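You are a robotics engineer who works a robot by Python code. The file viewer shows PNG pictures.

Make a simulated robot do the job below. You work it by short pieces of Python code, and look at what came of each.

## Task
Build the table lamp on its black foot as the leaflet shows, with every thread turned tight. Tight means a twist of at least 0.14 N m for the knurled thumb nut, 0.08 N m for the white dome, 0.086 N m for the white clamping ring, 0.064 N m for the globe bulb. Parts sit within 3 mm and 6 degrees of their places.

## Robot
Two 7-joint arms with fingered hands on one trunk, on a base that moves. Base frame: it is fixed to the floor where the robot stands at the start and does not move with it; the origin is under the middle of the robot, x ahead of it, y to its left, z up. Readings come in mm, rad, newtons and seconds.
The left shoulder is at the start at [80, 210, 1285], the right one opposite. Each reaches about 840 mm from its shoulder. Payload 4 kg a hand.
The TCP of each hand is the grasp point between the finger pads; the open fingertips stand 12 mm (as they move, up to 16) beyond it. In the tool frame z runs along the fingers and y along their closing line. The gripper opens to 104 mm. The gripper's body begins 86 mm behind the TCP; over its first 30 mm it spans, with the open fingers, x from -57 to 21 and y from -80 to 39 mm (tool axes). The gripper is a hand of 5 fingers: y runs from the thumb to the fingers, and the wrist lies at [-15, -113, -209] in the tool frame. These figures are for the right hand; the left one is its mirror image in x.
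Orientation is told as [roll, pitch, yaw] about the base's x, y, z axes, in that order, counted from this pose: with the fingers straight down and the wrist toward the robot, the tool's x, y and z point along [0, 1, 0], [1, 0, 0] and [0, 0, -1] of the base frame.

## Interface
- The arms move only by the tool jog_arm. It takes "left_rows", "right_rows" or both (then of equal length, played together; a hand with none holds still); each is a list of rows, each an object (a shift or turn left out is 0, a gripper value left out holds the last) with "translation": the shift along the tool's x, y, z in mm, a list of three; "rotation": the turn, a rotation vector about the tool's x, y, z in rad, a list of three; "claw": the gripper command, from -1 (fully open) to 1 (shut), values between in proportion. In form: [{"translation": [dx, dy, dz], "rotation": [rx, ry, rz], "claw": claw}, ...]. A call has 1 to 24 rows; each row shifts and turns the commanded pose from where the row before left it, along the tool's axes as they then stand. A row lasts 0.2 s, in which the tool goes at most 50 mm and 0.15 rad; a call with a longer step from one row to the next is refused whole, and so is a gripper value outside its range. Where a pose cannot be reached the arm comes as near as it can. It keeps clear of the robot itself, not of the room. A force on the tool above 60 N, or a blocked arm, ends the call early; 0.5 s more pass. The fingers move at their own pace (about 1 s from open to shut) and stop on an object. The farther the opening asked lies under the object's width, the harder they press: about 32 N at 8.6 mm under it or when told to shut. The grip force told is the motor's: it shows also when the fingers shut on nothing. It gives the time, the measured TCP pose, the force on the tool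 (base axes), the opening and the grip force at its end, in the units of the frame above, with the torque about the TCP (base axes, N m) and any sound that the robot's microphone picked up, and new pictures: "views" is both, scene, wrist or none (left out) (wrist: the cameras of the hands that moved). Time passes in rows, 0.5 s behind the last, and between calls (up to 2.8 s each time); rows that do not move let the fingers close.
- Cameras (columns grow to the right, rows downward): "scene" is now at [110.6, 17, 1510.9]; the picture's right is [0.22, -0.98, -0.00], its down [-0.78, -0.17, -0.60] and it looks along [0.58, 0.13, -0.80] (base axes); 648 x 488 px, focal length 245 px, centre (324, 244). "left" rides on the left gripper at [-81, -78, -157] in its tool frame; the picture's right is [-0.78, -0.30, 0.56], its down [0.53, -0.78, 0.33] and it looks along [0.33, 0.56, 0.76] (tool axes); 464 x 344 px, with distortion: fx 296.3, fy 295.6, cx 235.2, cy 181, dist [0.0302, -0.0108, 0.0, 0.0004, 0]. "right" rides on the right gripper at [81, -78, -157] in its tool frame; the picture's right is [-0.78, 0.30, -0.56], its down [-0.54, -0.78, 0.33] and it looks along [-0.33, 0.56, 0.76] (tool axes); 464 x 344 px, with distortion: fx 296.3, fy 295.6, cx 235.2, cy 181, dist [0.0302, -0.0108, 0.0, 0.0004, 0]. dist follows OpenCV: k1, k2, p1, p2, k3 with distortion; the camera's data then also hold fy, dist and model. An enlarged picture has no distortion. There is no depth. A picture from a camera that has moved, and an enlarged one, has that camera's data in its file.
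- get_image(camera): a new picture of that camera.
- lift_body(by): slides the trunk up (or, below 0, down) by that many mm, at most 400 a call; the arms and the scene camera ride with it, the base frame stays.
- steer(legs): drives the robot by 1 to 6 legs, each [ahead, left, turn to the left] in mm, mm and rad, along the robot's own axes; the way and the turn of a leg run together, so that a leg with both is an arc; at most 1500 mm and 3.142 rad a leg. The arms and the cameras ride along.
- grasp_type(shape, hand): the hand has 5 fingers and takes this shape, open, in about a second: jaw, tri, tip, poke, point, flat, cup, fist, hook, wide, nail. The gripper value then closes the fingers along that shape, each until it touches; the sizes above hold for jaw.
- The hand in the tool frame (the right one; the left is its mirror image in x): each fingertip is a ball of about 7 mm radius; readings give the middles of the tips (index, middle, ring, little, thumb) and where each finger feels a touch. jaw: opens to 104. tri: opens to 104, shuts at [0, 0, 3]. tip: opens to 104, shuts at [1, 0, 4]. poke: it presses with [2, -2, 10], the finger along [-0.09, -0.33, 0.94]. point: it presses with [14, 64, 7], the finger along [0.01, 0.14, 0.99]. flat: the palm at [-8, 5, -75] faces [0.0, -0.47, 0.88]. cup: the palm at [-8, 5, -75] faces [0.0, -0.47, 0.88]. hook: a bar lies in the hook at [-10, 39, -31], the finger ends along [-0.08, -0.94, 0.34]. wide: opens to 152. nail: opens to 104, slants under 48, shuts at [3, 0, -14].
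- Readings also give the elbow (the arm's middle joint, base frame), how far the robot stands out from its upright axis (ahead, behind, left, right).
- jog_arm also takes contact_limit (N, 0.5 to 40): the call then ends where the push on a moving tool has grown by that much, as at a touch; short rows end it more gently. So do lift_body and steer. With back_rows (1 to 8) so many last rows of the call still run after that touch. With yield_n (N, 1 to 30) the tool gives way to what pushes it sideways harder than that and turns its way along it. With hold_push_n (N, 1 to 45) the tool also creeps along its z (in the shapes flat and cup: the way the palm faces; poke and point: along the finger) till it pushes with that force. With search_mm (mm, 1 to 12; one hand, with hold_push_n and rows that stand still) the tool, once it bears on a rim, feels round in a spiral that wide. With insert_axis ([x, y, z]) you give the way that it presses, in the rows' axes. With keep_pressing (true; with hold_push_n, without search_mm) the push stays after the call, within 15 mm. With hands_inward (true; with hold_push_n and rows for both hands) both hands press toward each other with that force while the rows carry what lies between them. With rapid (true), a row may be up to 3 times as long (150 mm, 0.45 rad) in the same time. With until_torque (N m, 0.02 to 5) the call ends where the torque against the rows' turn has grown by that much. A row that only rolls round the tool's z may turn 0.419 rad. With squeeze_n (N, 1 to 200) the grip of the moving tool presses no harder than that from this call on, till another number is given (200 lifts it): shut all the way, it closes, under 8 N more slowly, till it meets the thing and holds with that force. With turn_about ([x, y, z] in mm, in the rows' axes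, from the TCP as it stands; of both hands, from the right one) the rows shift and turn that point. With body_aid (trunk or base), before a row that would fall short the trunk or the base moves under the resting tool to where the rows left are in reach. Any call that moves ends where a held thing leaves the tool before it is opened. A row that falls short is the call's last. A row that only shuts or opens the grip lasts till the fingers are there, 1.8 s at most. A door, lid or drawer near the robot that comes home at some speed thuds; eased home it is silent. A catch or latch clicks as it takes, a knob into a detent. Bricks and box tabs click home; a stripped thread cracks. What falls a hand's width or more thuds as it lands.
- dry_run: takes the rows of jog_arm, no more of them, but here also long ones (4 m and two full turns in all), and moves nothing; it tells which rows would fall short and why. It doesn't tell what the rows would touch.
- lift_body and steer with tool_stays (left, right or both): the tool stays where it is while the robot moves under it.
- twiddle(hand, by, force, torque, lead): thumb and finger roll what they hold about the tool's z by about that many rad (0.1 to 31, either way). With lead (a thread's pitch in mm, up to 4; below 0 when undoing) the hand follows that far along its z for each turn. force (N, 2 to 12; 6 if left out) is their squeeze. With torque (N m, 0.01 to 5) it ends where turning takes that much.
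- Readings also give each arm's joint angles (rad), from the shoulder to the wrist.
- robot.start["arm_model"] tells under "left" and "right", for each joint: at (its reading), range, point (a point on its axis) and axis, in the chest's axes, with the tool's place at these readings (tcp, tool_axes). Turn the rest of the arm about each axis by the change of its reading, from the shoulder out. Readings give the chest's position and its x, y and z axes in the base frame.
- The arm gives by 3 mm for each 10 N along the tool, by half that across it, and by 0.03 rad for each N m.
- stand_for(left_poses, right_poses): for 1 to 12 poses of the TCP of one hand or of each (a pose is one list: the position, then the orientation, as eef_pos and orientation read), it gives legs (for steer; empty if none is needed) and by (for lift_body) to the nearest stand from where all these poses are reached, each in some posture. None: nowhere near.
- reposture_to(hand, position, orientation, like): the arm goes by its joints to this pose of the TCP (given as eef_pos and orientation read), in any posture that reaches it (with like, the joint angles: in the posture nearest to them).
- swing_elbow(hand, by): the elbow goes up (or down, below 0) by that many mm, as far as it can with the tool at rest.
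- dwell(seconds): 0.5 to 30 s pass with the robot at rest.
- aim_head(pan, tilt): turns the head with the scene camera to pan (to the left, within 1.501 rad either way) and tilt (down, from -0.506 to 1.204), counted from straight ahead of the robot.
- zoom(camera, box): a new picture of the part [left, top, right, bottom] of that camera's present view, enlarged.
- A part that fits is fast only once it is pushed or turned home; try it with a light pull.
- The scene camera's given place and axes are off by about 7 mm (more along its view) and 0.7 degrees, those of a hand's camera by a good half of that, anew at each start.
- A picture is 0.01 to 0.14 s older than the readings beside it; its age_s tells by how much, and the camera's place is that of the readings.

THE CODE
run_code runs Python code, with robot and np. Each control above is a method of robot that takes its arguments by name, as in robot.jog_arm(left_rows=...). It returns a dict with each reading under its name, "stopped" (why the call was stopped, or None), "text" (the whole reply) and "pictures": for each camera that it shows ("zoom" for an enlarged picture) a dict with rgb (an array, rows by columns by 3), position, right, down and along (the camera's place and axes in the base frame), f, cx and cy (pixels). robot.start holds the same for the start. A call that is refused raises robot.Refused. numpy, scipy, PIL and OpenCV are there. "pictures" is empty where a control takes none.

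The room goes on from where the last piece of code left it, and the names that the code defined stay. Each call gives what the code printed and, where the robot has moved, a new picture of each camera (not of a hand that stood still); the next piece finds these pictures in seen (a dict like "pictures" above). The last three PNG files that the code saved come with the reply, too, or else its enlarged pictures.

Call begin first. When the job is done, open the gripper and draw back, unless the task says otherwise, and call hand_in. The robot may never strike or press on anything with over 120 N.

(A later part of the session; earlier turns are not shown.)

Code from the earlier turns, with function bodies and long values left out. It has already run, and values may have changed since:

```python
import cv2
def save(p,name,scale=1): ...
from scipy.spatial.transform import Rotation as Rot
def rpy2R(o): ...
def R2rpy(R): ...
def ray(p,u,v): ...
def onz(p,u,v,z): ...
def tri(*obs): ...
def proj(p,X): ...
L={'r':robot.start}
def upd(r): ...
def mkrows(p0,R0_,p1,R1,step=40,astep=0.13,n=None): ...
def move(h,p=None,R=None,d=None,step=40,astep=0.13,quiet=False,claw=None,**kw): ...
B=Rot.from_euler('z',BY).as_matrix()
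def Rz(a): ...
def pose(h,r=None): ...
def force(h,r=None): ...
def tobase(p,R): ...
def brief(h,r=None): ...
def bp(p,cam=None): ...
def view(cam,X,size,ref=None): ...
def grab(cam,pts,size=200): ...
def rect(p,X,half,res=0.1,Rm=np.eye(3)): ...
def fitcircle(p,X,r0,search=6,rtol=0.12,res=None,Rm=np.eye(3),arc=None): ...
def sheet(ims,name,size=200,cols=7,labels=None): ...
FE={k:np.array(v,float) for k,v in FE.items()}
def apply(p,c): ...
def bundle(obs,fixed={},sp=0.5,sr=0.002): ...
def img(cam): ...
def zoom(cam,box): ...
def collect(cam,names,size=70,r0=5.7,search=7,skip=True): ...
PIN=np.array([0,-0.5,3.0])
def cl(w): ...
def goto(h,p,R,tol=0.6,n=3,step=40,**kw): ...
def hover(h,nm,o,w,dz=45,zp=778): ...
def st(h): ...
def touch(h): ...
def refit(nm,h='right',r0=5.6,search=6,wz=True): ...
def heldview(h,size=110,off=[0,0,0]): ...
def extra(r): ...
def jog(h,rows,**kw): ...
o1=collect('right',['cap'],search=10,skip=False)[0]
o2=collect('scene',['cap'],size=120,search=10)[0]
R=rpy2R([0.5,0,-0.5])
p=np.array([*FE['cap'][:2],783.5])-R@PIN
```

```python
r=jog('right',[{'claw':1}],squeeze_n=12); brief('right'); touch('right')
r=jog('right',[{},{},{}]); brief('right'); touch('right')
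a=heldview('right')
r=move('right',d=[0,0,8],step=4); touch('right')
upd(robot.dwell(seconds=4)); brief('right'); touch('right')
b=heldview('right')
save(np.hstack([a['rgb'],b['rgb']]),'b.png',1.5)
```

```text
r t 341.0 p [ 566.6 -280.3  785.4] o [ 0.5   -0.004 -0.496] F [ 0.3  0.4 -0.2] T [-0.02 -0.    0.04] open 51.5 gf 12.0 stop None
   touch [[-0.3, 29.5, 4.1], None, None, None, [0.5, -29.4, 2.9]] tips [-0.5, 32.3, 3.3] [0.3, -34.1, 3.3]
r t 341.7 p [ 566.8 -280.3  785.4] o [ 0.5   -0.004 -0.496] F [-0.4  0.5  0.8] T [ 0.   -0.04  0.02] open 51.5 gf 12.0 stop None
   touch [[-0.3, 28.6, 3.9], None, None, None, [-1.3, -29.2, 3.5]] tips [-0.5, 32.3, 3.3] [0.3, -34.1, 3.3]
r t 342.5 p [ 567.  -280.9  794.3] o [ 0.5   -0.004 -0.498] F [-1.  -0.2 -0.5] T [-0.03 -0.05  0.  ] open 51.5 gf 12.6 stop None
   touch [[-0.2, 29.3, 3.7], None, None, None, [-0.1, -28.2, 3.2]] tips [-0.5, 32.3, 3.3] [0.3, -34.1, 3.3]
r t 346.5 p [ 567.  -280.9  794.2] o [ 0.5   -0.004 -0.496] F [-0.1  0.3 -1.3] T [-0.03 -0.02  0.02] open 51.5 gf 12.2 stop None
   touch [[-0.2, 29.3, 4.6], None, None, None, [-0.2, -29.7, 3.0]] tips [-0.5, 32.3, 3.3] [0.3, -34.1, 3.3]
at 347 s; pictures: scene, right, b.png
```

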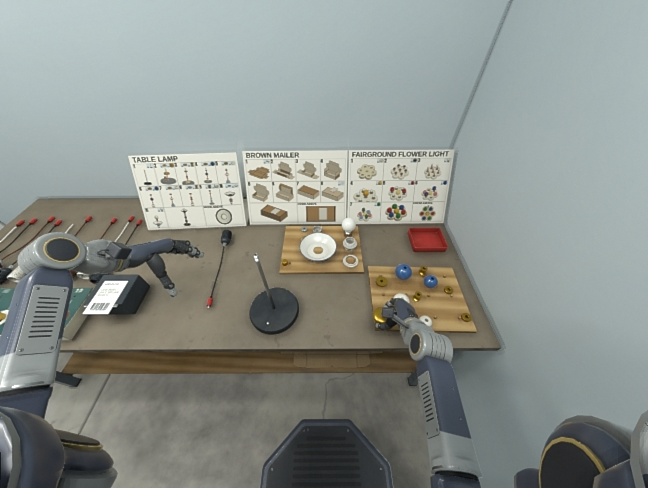

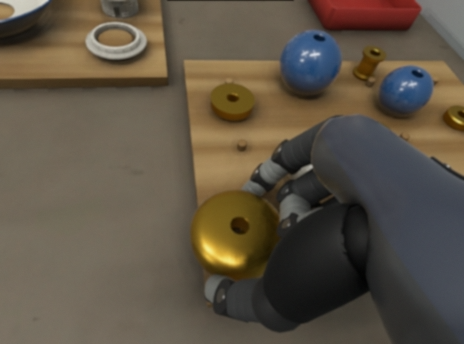

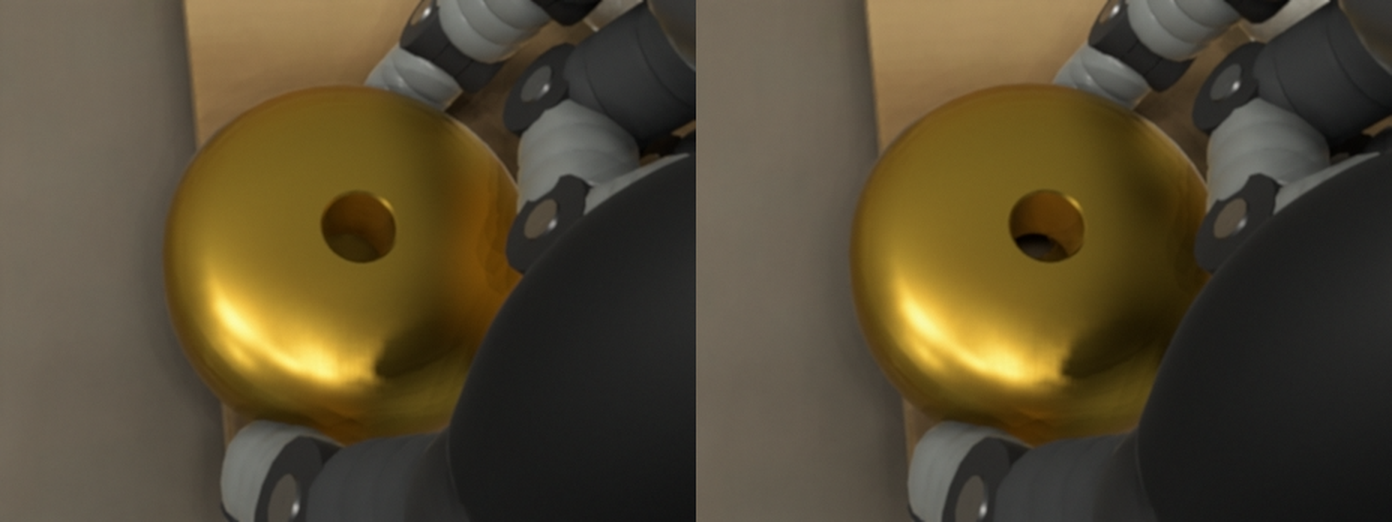

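```python
MOUNT={}
for h in ('left','right'):
    q=img(h); p,R=pose(h); MOUNT[h]=(R.T@(q['position']-p), R.T@np.stack([q['right'],q['down'],q['along']],1))
print(MOUNT)
def lookpose(h,X,uv,dist,o):
    R=rpy2R(o) if np.shape(o)==(3,) else o; t,M=MOUNT[h]
    d=np.array([(uv[0]-235.2)/296.3,(uv[1]-181)/295.6,1]); d/=np.linalg.norm(d); d=R@M@d
    cam=np.array(X,float)-dist*d
    return cam-R@t,R,cam,d
for o in ([-1.2,0,-0.3],[-1.45,0,-0.3],[-1.45,0,-0.5]):
    p,R,cam,d=lookpose('left',FE['rod'],(370,130),290,o); print(o,p,cam,d,'wrist',p+R@[15,-113,-209])
    print(robot.dry_run(left_rows=mkrows(*pose('left'),p,R,n=6))['text'])
```

```text
{'left': (array([ -77.163,  -75.722, -151.331]), array([[-0.781,  0.531,  0.328],
       [-0.293, -0.776,  0.559],
       [ 0.551,  0.34 ,  0.762]])), 'right': (array([  81.775,  -77.674, -149.211]), array([[-0.778, -0.533, -0.333],
       [ 0.297, -0.779,  0.551],
       [-0.553,  0.33 ,  0.765]]))}
[-1.2, 0, -0.3] [577.501 207.401 989.561] [ 538.58   337.813 1116.317] [ 0.232 -0.95  -0.211] wrist [ 528.72   432.083 1051.314]
every row is in reach
left fingertips at the last pose, as now bent (base frame): [[497.0, 431.0, 994.0], [497.0, 436.0, 978.0], [497.0, 446.0, 964.0], [491.0, 469.0, 957.0], [381.0, 419.0, 989.0]]
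[-1.45, 0, -0.3] [571.505 188.019 959.421] [ 540.813  345.032 1054.258] [ 0.225 -0.974  0.003] wrist [525.4   421.35  969.715]
every row is in reach
left fingertips at the last pose, as now bent (base frame): [[500.0, 412.0, 965.0], [500.0, 413.0, 948.0], [501.0, 419.0, 932.0], [495.0, 439.0, 919.0], [383.0, 399.0, 959.0]]
[-1.45, 0, -0.5] [597.142 192.363 959.421] [ 598.255  352.344 1054.258] [ 0.027 -1.     0.003] wrist [598.311 430.203 969.715]
every row is in reach
left fingertips at the last pose, as now bent (base frame): [[521.0, 415.0, 965.0], [522.0, 416.0, 948.0], [523.0, 422.0, 932.0], [522.0, 443.0, 919.0], [404.0, 425.0, 959.0]]
at 347 s; pictures: scene
```

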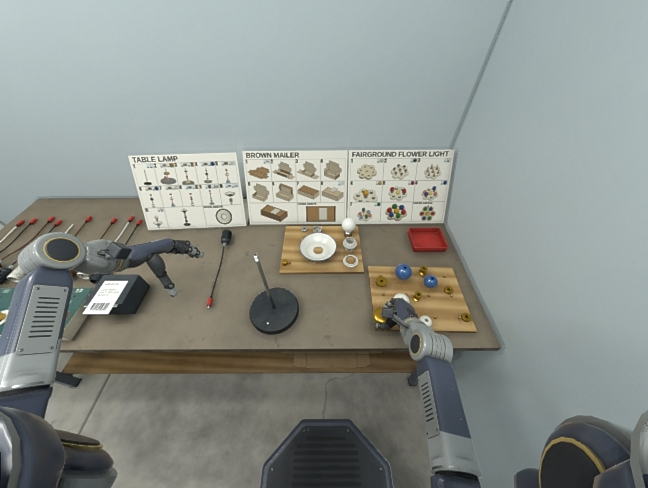

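```python
LP,LR,_,_=lookpose('left',FE['rod'],(370,130),290,[-1.45,0,-0.3])
move('left',p=LP,R=LR); print(L['r']['left_joint angles'],B.T@L['r']['left_elbow'])
RP=rpy2R([0.5,0,0.3])
move('right',d=[0,0,60],step=15)
move('right',p=[600,-120,1000],R=[0.5,0,0],step=25)
move('right',p=[606,-40,1085],R=RP,step=25); touch('right'); print(L['r']['right_joint angles'])
move('right',p=[606,61,1080],R=RP,step=20); touch('right')
a=view('left',FE['rod']+[0,0,15],130); save(a,'a.png',1.6); save(heldview('right'),'b.png',1.5); save(view('scene',FE['rod']+[0,0,15],150),'c.png',1.2)
```

```text
l t 348.8 p [571.3 188.3 959.6] o [-1.453 -0.003 -0.298] F [-0.4 -0.1  0.2] T [0.01 0.   0.01] open 103.7 gf 0.1 stop None
[1.103, 0.7, -0.876, 0.709, 1.97, -1.721, -0.414] [ 270.464  280.045 1049.6  ]
r t 350.1 p [ 566.9 -284.6  854.8] o [ 0.505 -0.001 -0.496] F [-0.5  0.2  0.1] T [-0.01  0.03 -0.01] open 51.5 gf 12.3 stop None
r t 352.3 p [ 599.9 -119.7 1001.3] o [ 0.493  0.006 -0.005] F [0.5 0.1 1. ] T [-0.01 -0.02  0.03] open 51.6 gf 11.9 stop None
r t 354.4 p [ 607.8  -37.5 1084.8] o [ 0.503 -0.01   0.296] F [-0.2  0.6 -0.4] T [-0.02 -0.02 -0.02] open 51.6 gf 11.9 stop None
   touch [[0.0, 29.2, 3.9], None, None, None, [-0.6, -29.2, 2.3]] tips [-0.5, 32.3, 3.3] [0.3, -34.1, 3.3]
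[-0.003, 0.696, -0.501, 1.731, 0.552, -1.517, 0.613]
r t 356.0 p [ 605.9   61.4 1082. ] o [0.503 0.003 0.307] F [-0.1  0.5 -1.1] T [ 0.01 -0.    0.  ] open 51.5 gf 12.3 stop None
   touch [[0.5, 29.0, 3.8], None, None, None, [-0.6, -29.0, 3.1]] tips [-0.5, 32.3, 3.3] [0.3, -34.1, 3.3]
at 356 s; pictures: scene, right, left, a.png, b.png, c.png
```

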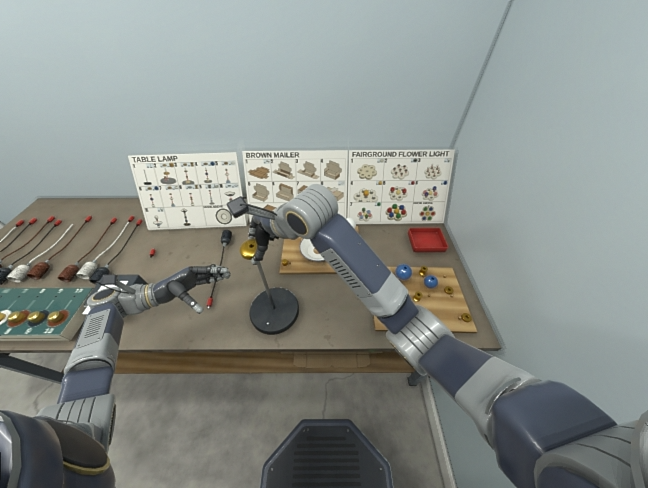

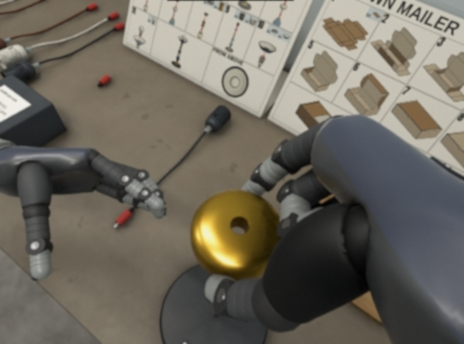

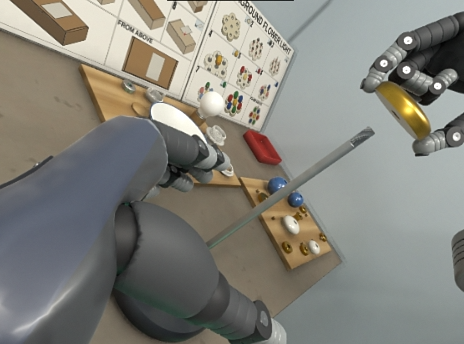

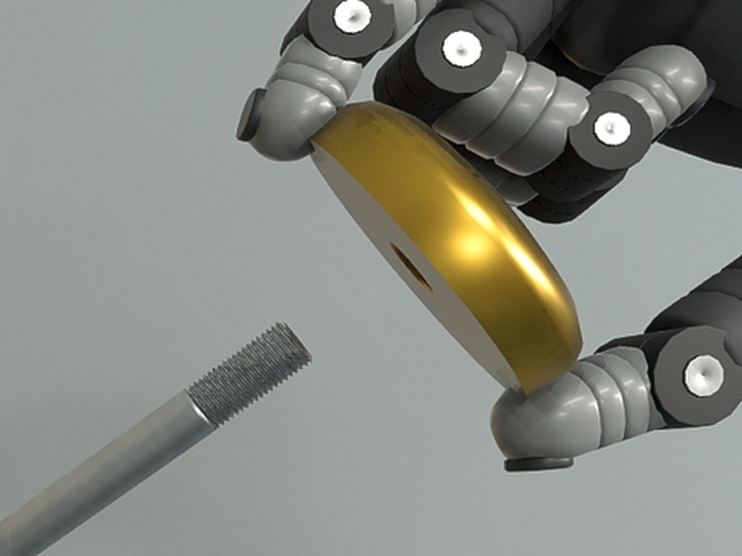

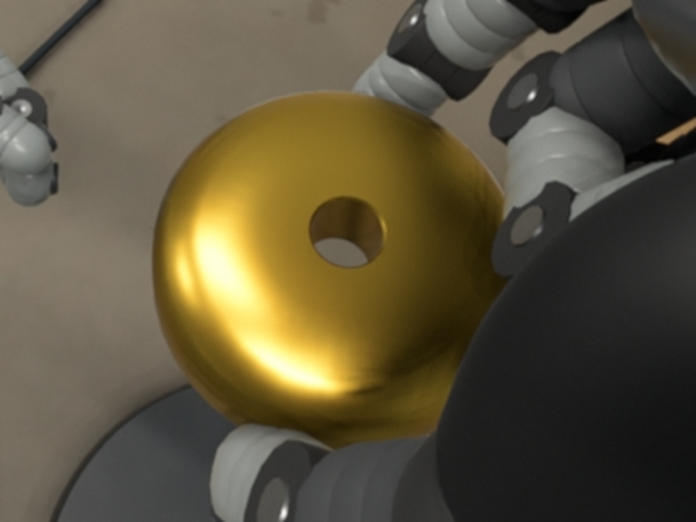

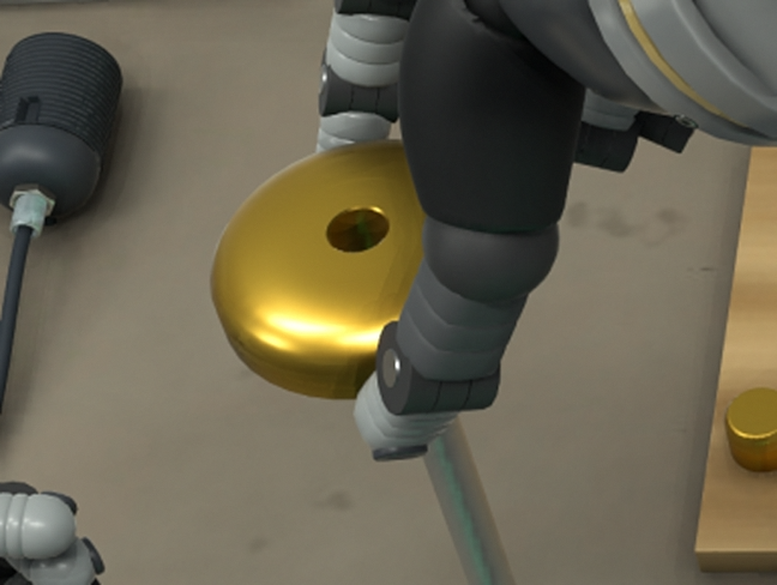

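```python
def side(cam,X,half=40,res=0.1,ref=None,grid=True,z=None):
    z=z or view(cam,X,half*2*1.9,ref)
    d=np.array(X,float)-z['position']; d[2]=0; d/=np.linalg.norm(d)
    e=np.array([d[1],-d[0],0])   # picture right
    Rm=np.stack([[0,0,1.],-e,d],1)
    im,n=rect(z,X,half,res,Rm); raw=im.copy()
    if grid:
        for g in range(-int(half)//5*5,int(half)+1,5):
            c=int(round(n+g/res)); L_=12 if g%10==0 else 6
            cv2.line(im,(c,0),(c,L_),(255,0,0),1); cv2.line(im,(0,c),(L_,c),(255,0,0),1)
            if g%10==0:
                cv2.putText(im,str(g),(c-10,26),0,0.4,(255,0,0),1); cv2.putText(im,'%.0f'%(X[2]-g),(14,c+4),0,0.4,(255,0,0),1)
        im[::6,n]=(255,0,0)
    return dict(im=im,raw=raw,n=n,res=res,e=e,X=np.array(X,float),p=z)
def holetop(h,X,r0=5.6,search=5):
    out={}
    for cam in (h,'scene'):
        z=view(cam,X,70 if cam!='scene' else 100); f=fitcircle(z,X,r0,search=search); out[cam]=f
        print('  ',cam,f['X'].round(2),'r',round(f['r'],2),'sc',round(f['score'],2))
    return out
ROD=FE['rod'].copy()
s=side('left',[ROD[0],ROD[1],1070],40); save(s['im'],'a.png'); print(s['e'])
p,R=pose('right'); print('pinch',p+R@PIN)
o=holetop('right',p+R@PIN+[0,0,13])
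print(tri(*[(f['p'],*f['uv']) for f in o.values()]))
```

```text
[-0.974 -0.227  0.   ]
pinch [ 604.94    62.651 1079.373]
   right [ 603.33   63.64 1092.37] r 5.81 sc 0.93
   scene [ 602.73   62.96 1092.37] r 5.48 sc 0.93
(array([ 604.266,   63.798, 1090.49 ]), [0.2, 0.2])
at 356 s; pictures: a.png
```

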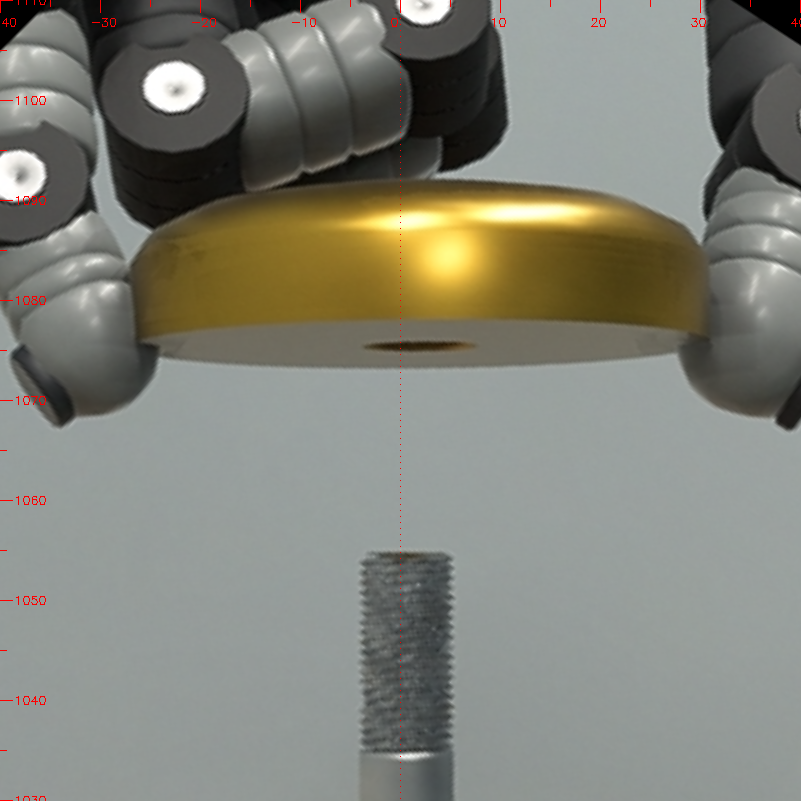

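```python
def fine(h,p,R,tol=0.45,n=6,**kw):
    for i in range(n):
        p0,Rc=pose(h); e=np.array(p)-p0
        if np.linalg.norm(e[:2])<tol and abs(e[2])<1.0 and Rot.from_matrix(Rc.T@R).magnitude()<0.01: break
        g=1.0 if np.linalg.norm(e)>3 else 0.75
        Rt=R if Rot.from_matrix(Rc.T@R).magnitude()>0.006 else Rc
        r=move(h,p=p0+g*e,R=Rt,quiet=True,step=8,**kw)
        if r['stopped']: break
    return i
p,R=pose('right'); HT=R.T@(np.array([604.3,63.8,1091.5])-p); print('hole top in tool',HT)
H=16
tgt=np.array([ROD[0],ROD[1],ROD[2]+3+H])-RP@HT
print(fine('right',tgt,RP),pose('right')[0]-tgt); brief('right')
s=side('left',[ROD[0],ROD[1],1060],35); save(s['im'],'a.png')
o=holetop('right',[ROD[0],ROD[1],pose('right')[0][2]+(RP@HT)[2]])
```

```text
hole top in tool [ 6.974 -0.799 -7.003]
5 [ 0.913 -0.13  -0.23 ]
r t 359.2 p [ 608.5   59.9 1064.5] o [0.5   0.    0.296] F [ 0.5 -0.2 -0.1] T [-0.03 -0.02 -0.02] open 51.5 gf 11.8 stop None
   right [ 607.21   61.66 1073.99] r 5.89 sc 0.93
   scene [ 607.93   61.36 1073.99] r 5.53 sc 0.93
at 359 s; pictures: scene, right, a.png
```

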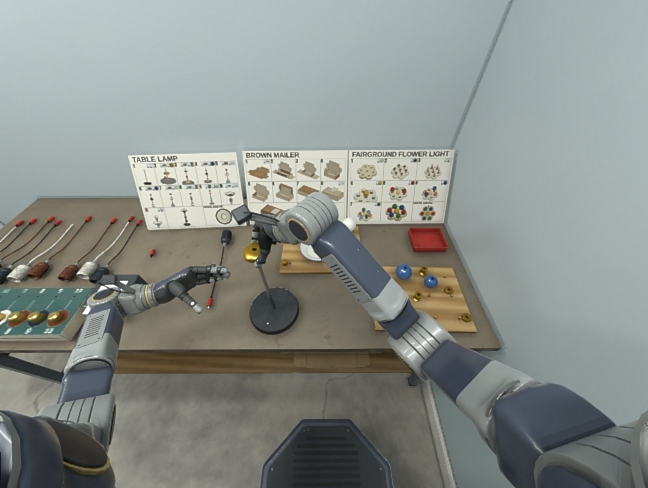

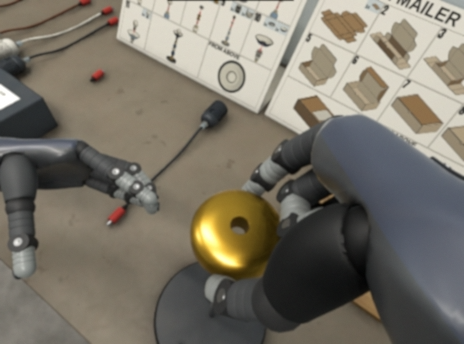

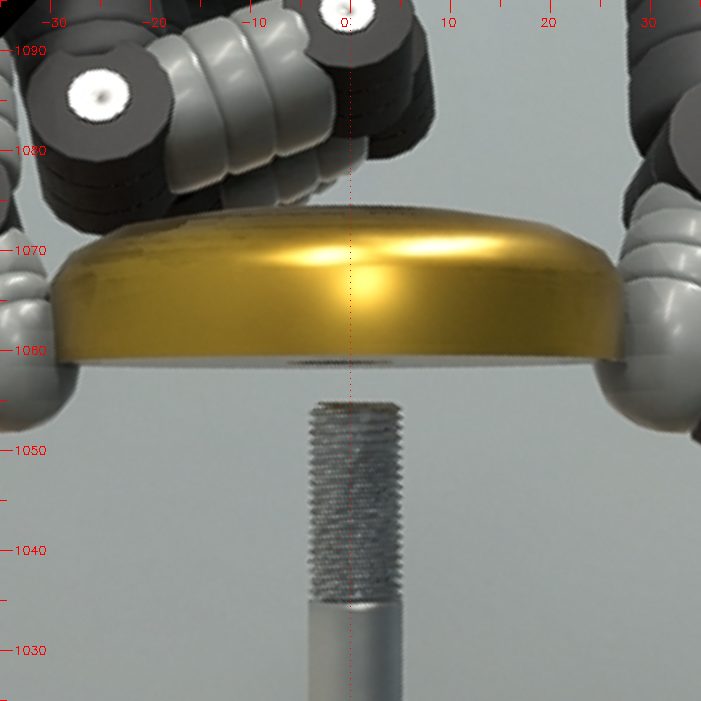

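```python
def track(s0,s1,box):
    # box in mm: (u0,u1,z0,z1) on s0
    n,res=s0['n'],s0['res']; c0,c1=[int(n+u/res) for u in box[:2]]; r1,r0=[int(n-(z-s0['X'][2])/res) for z in box[2:]]
    T=s0['raw'][r0:r1,c0:c1]; m=cv2.matchTemplate(s1['raw'],T,cv2.TM_CCOEFF_NORMED); _,v,_,(x,y)=cv2.minMaxLoc(m)
    return np.array([(x-c0)*res,-(y-r0)*res+s1['X'][2]-s0['X'][2]]),v
s0=s; p0=pose('right')[0]
for d in ([0,0,1],[-0.5,0,0],[-0.5,0,0],[-0.5,0,0],[0,0.5,0],[0,0.5,0],[0,0,0.5],[0,0,-0.5],[0,0,-0.5]):
    move('right',d=d,quiet=True); s1=side('left',[ROD[0],ROD[1],1060],35)
    t,v=track(s0,s1,(-25,20,1060,1085)); dp=pose('right')[0]-p0
    z=view('scene',[ROD[0],ROD[1],1074.5+t[1]],100); f=fitcircle(z,[ROD[0],ROD[1],1074.5+t[1]],5.6,search=5)
    print(d,'read',dp.round(2),'read u %.2f'%(dp@s0['e']),'seen u,z',t.round(2),'scene',(f['X']-ROD)[:2].round(2),L['r']['right_joint angles'])
```

```text
[0, 0, 1] read [-1.4   0.31  2.4 ] read u 1.29 seen u,z [0.8 1.2] scene [ 0.48 -1.08] [-0.232, 0.775, -0.552, 1.525, 0.426, -1.37, 0.773]
[-0.5, 0, 0] read [-1.36  0.4   2.5 ] read u 1.23 seen u,z [0.8 1.2] scene [ 0.52 -0.99] [-0.232, 0.775, -0.552, 1.524, 0.426, -1.37, 0.773]
[-0.5, 0, 0] read [-1.4   0.31  2.4 ] read u 1.29 seen u,z [0.8 1.2] scene [ 0.48 -1.07] [-0.232, 0.775, -0.552, 1.524, 0.426, -1.37, 0.773]
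[-0.5, 0, 0] read [-1.1  -0.48  0.8 ] read u 1.18 seen u,z [1.5 1.4] scene [-0.23 -0.99] [-0.234, 0.773, -0.552, 1.527, 0.424, -1.372, 0.775]
[0, 0.5, 0] read [-1.28 -0.4   0.7 ] read u 1.34 seen u,z [1.5 1.3] scene [-0.38 -0.78] [-0.234, 0.773, -0.552, 1.527, 0.424, -1.372, 0.775]
[0, 0.5, 0] read [-1.19 -0.44  0.6 ] read u 1.26 seen u,z [1.5 1.2] scene [-0.33 -0.85] [-0.234, 0.773, -0.552, 1.527, 0.424, -1.372, 0.775]
[0, 0, 0.5] read [-3.43  0.91  0.9 ] read u 3.14 seen u,z [2.2 1.3] scene [-1.12 -0.55] [-0.234, 0.773, -0.552, 1.529, 0.424, -1.374, 0.777]
[0, 0, -0.5] read [-3.26  1.05  1.  ] read u 2.93 seen u,z [1.9 1.5] scene [-1.03 -0.56] [-0.234, 0.773, -0.552, 1.529, 0.424, -1.374, 0.777]
[0, 0, -0.5] read [-3.75  0.95 -0.1 ] read u 3.43 seen u,z [2.5 0.5] scene [-1.72 -0.42] [-0.234, 0.77, -0.553, 1.531, 0.422, -1.372, 0.777]
at 363 s; pictures: scene, right, 590_zoom.png, 593_zoom.png, 595_zoom.png
```

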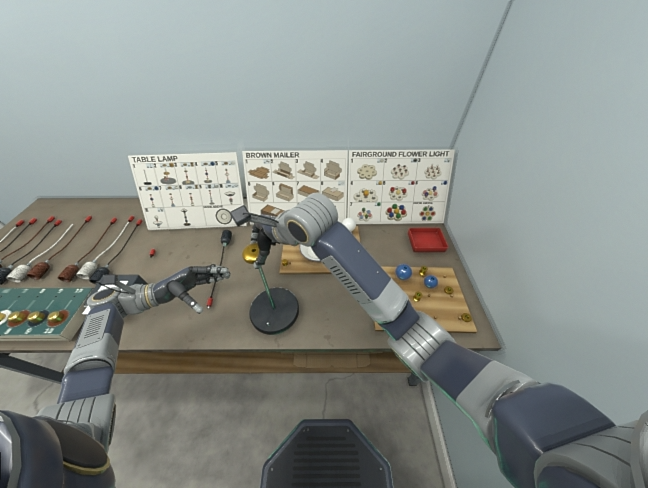

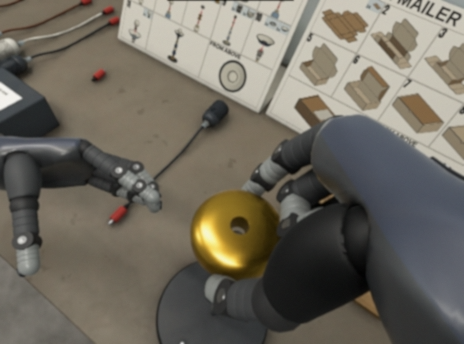

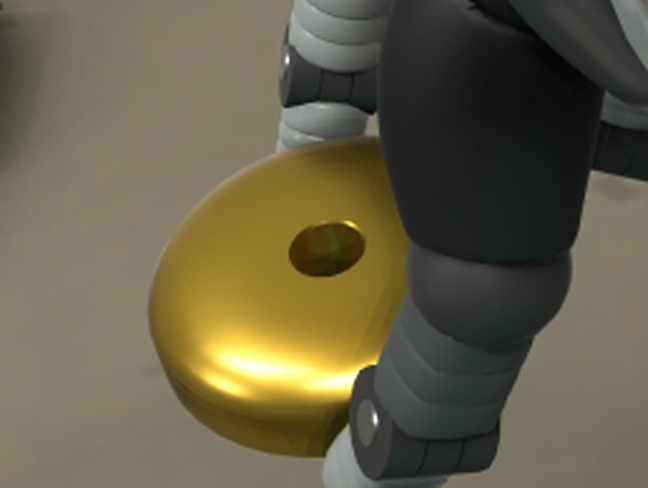

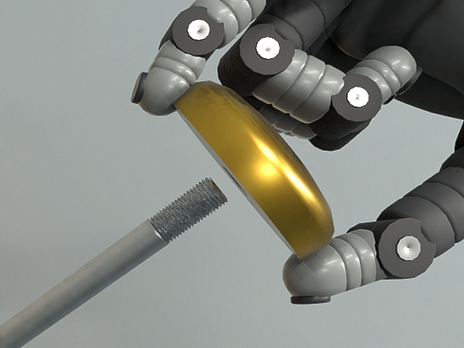

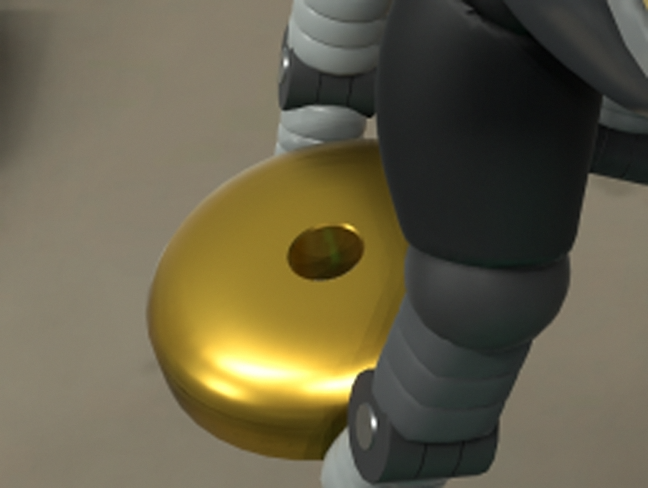

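```python
def meas():
    s1=side('left',[ROD[0],ROD[1],1060],35); t,v=track(s0,s1,(-25,20,1060,1085))
    z=view('scene',[ROD[0],ROD[1],1074.5+t[1]],100); f=fitcircle(z,[ROD[0],ROD[1],1074.5+t[1]],5.6,search=5)
    print('left: hole-rod u %.2f, bottom z %.1f'%(-1.0+t[0]-0.6,1058.8+t[1]),'scene',(f['X']-ROD)[:2].round(2)); return s1
move('right',d=[1.0,0.5,6],quiet=True); move('right',d=[0,0,-7.5],step=2.5,quiet=True); s1=meas()
save(s1['im'],'a.png')
```

```text
left: hole-rod u 0.30, bottom z 1057.7 scene [-0.84 -0.85]
at 364 s; pictures: scene, a.png
```

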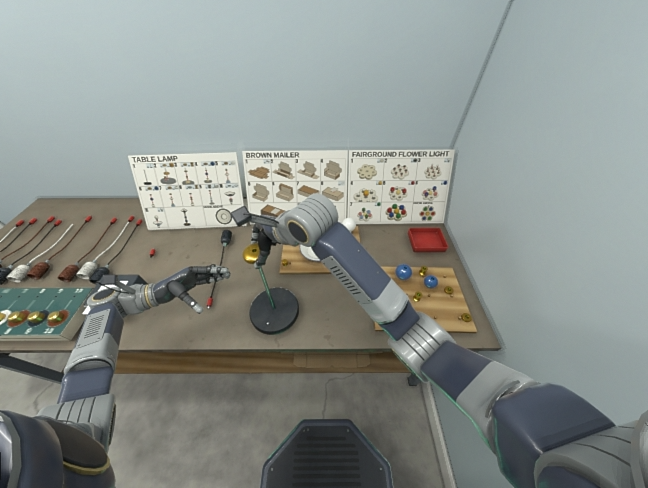

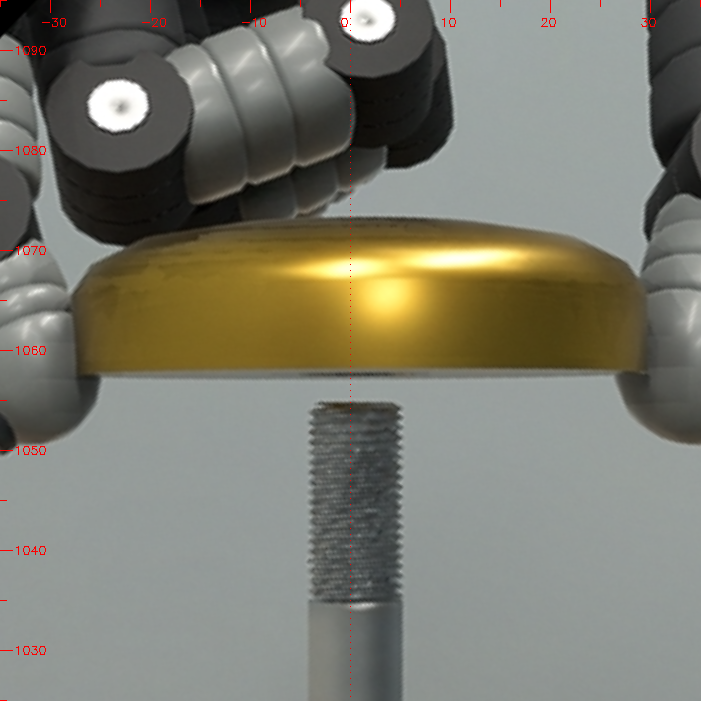

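```python
r=move('right',d=[0.1,0.4,-14],step=2,contact_limit=2.5); touch('right')
if not r['stopped']:
    r=move('right',d=[0,0,-20],step=4,contact_limit=3); touch('right')
    upd(robot.dwell(seconds=0.6)); brief('right')
s1=side('left',[ROD[0],ROD[1],1050],50); save(s1['im'],'a.png',0.8); save(heldview('right',160),'b.png',1.5)
```

```text
r t 366.6 p [ 605.5   63.3 1050. ] o [0.499 0.    0.296] F [-1.2 -0.4 -0.9] T [-0.02 -0.01  0.01] open 51.5 gf 12.3 stop None
   touch [[0.2, 29.2, 3.6], None, None, None, [-0.3, -28.6, 2.7]] tips [-0.5, 32.3, 3.3] [0.3, -34.1, 3.3]
r t 368.0 p [ 605.9   61.6 1030. ] o [0.5   0.    0.296] F [-0.1  0.2 -1.1] T [0.03 0.01 0.02] open 51.5 gf 12.0 stop None
   touch [[0.4, 29.2, 3.9], None, None, None, [-1.7, -29.1, 2.9]] tips [-0.5, 32.3, 3.3] [0.3, -34.1, 3.3]
r t 368.6 p [ 605.9   61.6 1030.1] o [0.499 0.    0.296] F [-0.1 -1.3  0.1] T [ 0.   -0.01 -0.02] open 50.9 gf 11.7 stop None
at 369 s; pictures: scene, right, a.png, b.png
```

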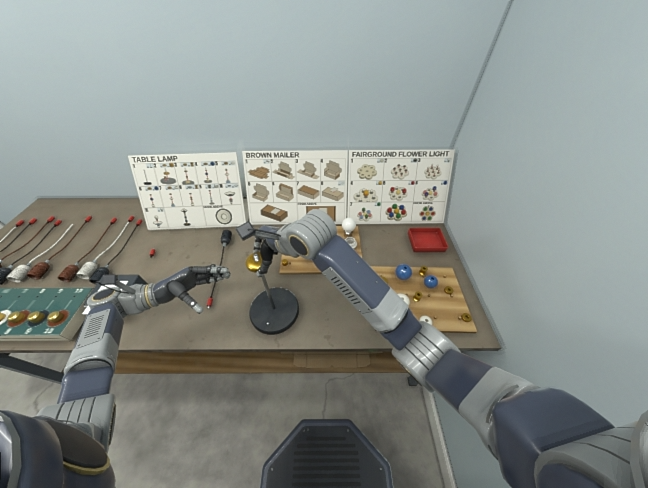

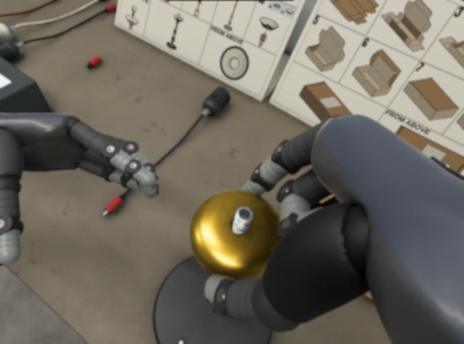

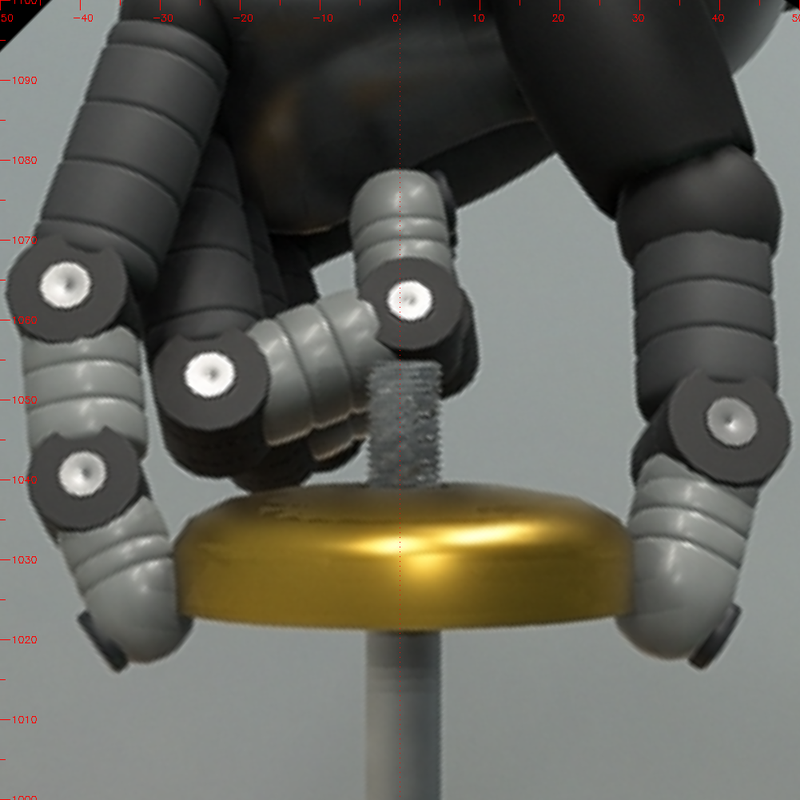

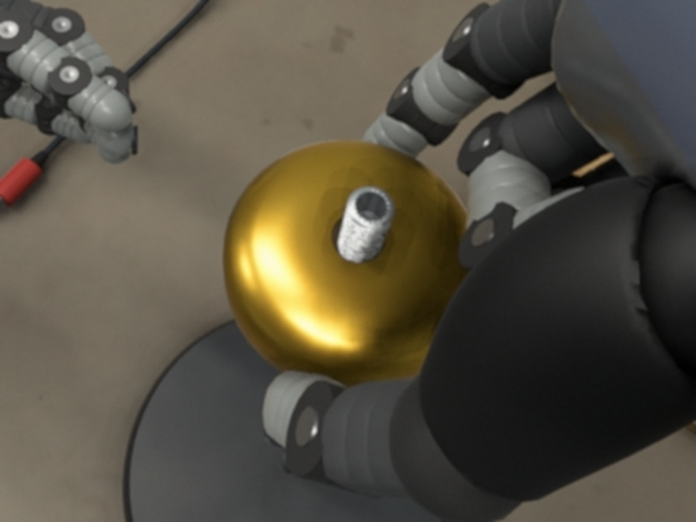

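```python
def slide(h,xy,zend,step=30,lim=4,verbose=True):
    while True:
        p,R=pose(h); F,_=force(h)
        dz=max(zend-p[2],-step)
        if dz>-1: break
        e=np.array(xy)-p[:2]; f=F[:2]*(np.linalg.norm(F[:2])>1.5)
        c=np.clip(0.35*e+0.25*f,-1,1)
        r=move(h,d=[c[0],c[1],dz],step=5,contact_limit=lim,quiet=not verbose)
        if r['stopped']: return False
    return True
XY=[605.7,62.3]
ok=slide('right',XY,950)
save(view('scene',[ROD[0],ROD[1],1020],260),'a.png',1.3); save(view('left',[ROD[0],ROD[1],1020],260),'c.png',1.5)
```

```text
r t 370.4 p [607.2  62.8 999.3] o [0.499 0.    0.298] F [-1.1 -1.8  0.4] T [-0.03  0.    0.  ] open 50.9 gf 12.6 stop None
r t 372.2 p [606.3  61.4 970.5] o [ 0.5   -0.002  0.296] F [ 2.7 -0.4  1. ] T [ 0.   -0.01 -0.03] open 50.8 gf 12.5 stop None
r t 373.6 p [606.3  60.5 949.2] o [0.499 0.    0.298] F [-0.6  0.2 -0.4] T [0.06 0.04 0.  ] open 50.8 gf 11.8 stop None
at 374 s; pictures: scene, right, a.png, c.png
```

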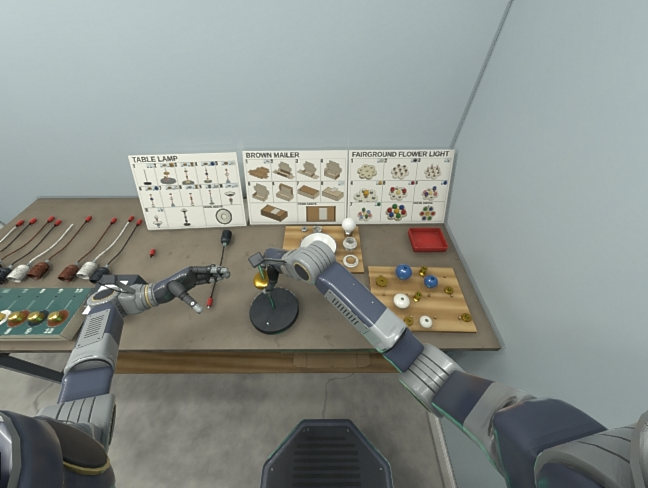

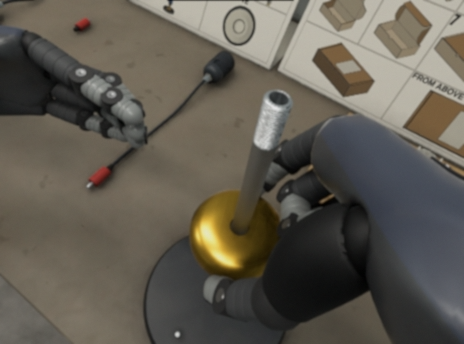

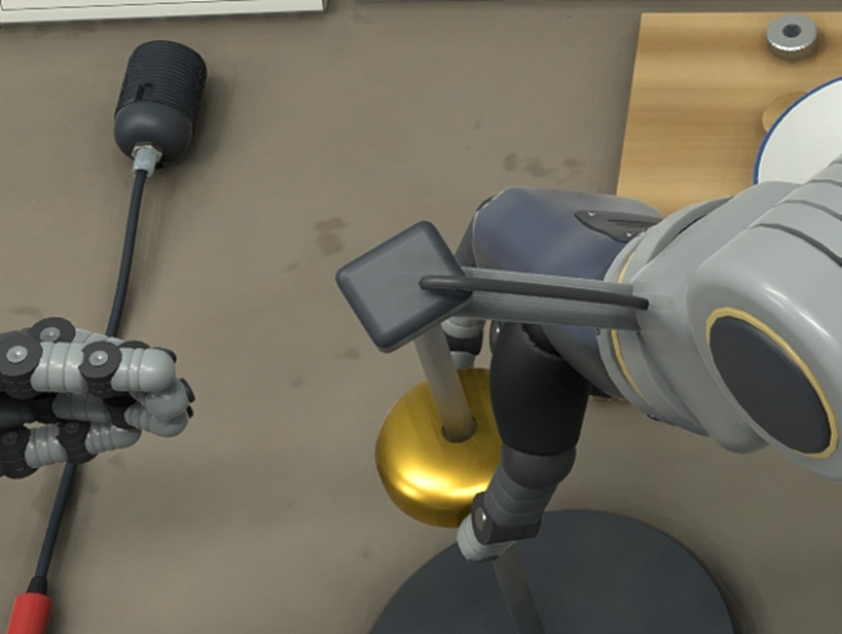

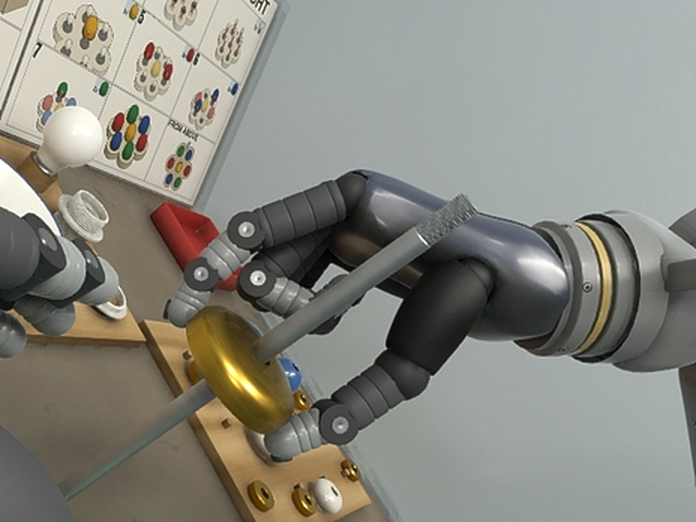

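```python
ok=slide('right',XY,805)
if ok:
    r=move('right',d=[0,0,-20],step=2.5,contact_limit=3); touch('right')
save(view('scene',[ROD[0],ROD[1],800],200),'a.png',1.3); save(heldview('right',160),'b.png',1.5)
```

```text
r t 375.5 p [606.1  61.7 919. ] o [0.5   0.    0.296] F [-0.2 -0.8  1.8] T [-0.07  0.1  -0.01] open 45.1 gf 12.2 stop None
r t 376.7 p [608.8  58.3 911.6] o [0.497 0.001 0.296] F [-0.  -4.8 -1.4] T [0.15 0.03 0.01] open 36.9 gf 12.3 stop stopped in row 4 (right hand): the force on the tool changed by as much as was asked; the commanded pose now lies on the row's line, as far along as the tool got
at 377 s; pictures: scene, right, a.png, b.png
```

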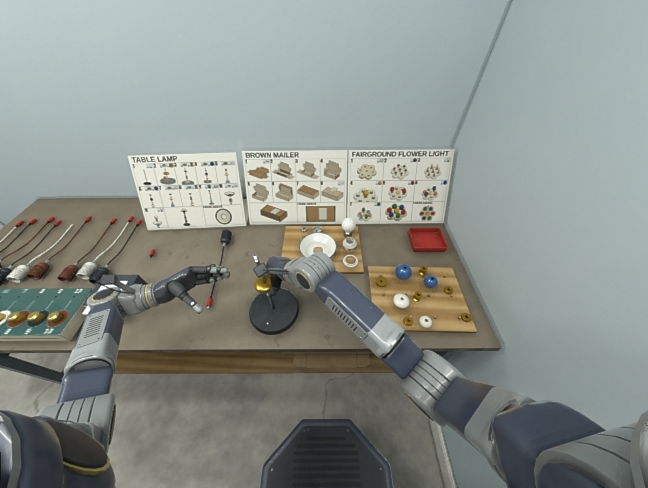

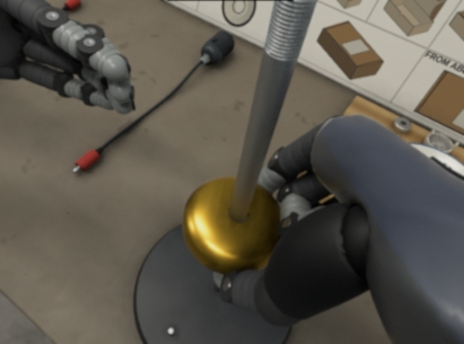

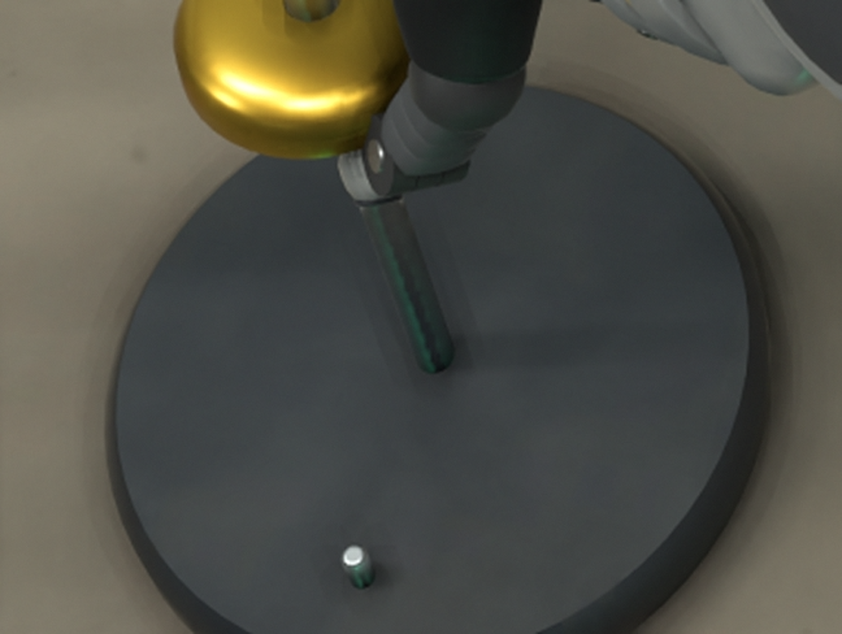

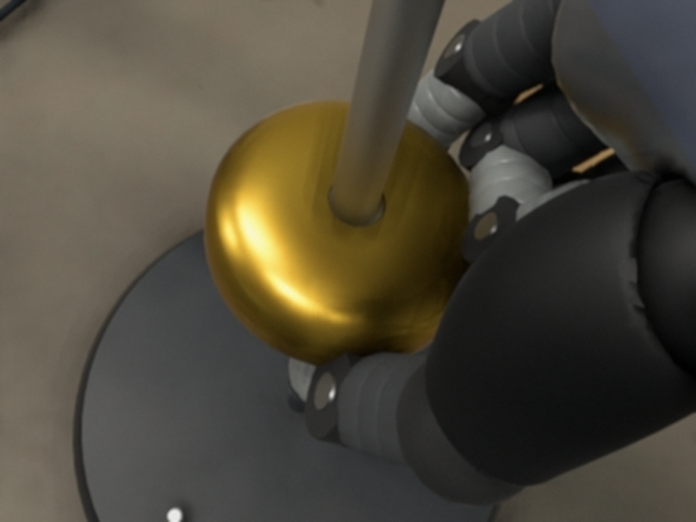

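```python
r=jog('right',[{'claw':cl(L['r']['right_opening']+3.5)}]); brief('right'); touch('right')
upd(robot.dwell(seconds=0.6)); brief('right'); touch('right')
s1=side('left',[ROD[0],ROD[1],920],50); save(s1['im'],'a.png',0.8); save(heldview('right',160),'b.png',1.5)
```

```text
r t 378.2 p [609.2  58.5 911.5] o [0.501 0.    0.297] F [ 0.9 -2.5 -0.3] T [0.05 0.06 0.01] open 40.5 gf 0.1 stop None
   touch [[4.9, 25.1, -10.3], [-7.8, 8.7, -28.8], None, None, [2.0, -30.0, -14.7]] tips [1.0, 22.4, 3.7] [-1.0, -26.6, 2.5]
r t 378.8 p [609.1  58.5 911.6] o [0.501 0.    0.297] F [ 1.1 -2.2 -0.6] T [ 0.04  0.04 -0.02] open 40.5 gf 0.1 stop None
   touch [[4.7, 24.8, -9.6], [-6.7, 8.8, -28.8], None, None, [2.3, -30.0, -14.9]] tips [1.0, 22.4, 3.7] [-1.0, -26.6, 2.5]
at 379 s; pictures: scene, right, a.png, b.png
```

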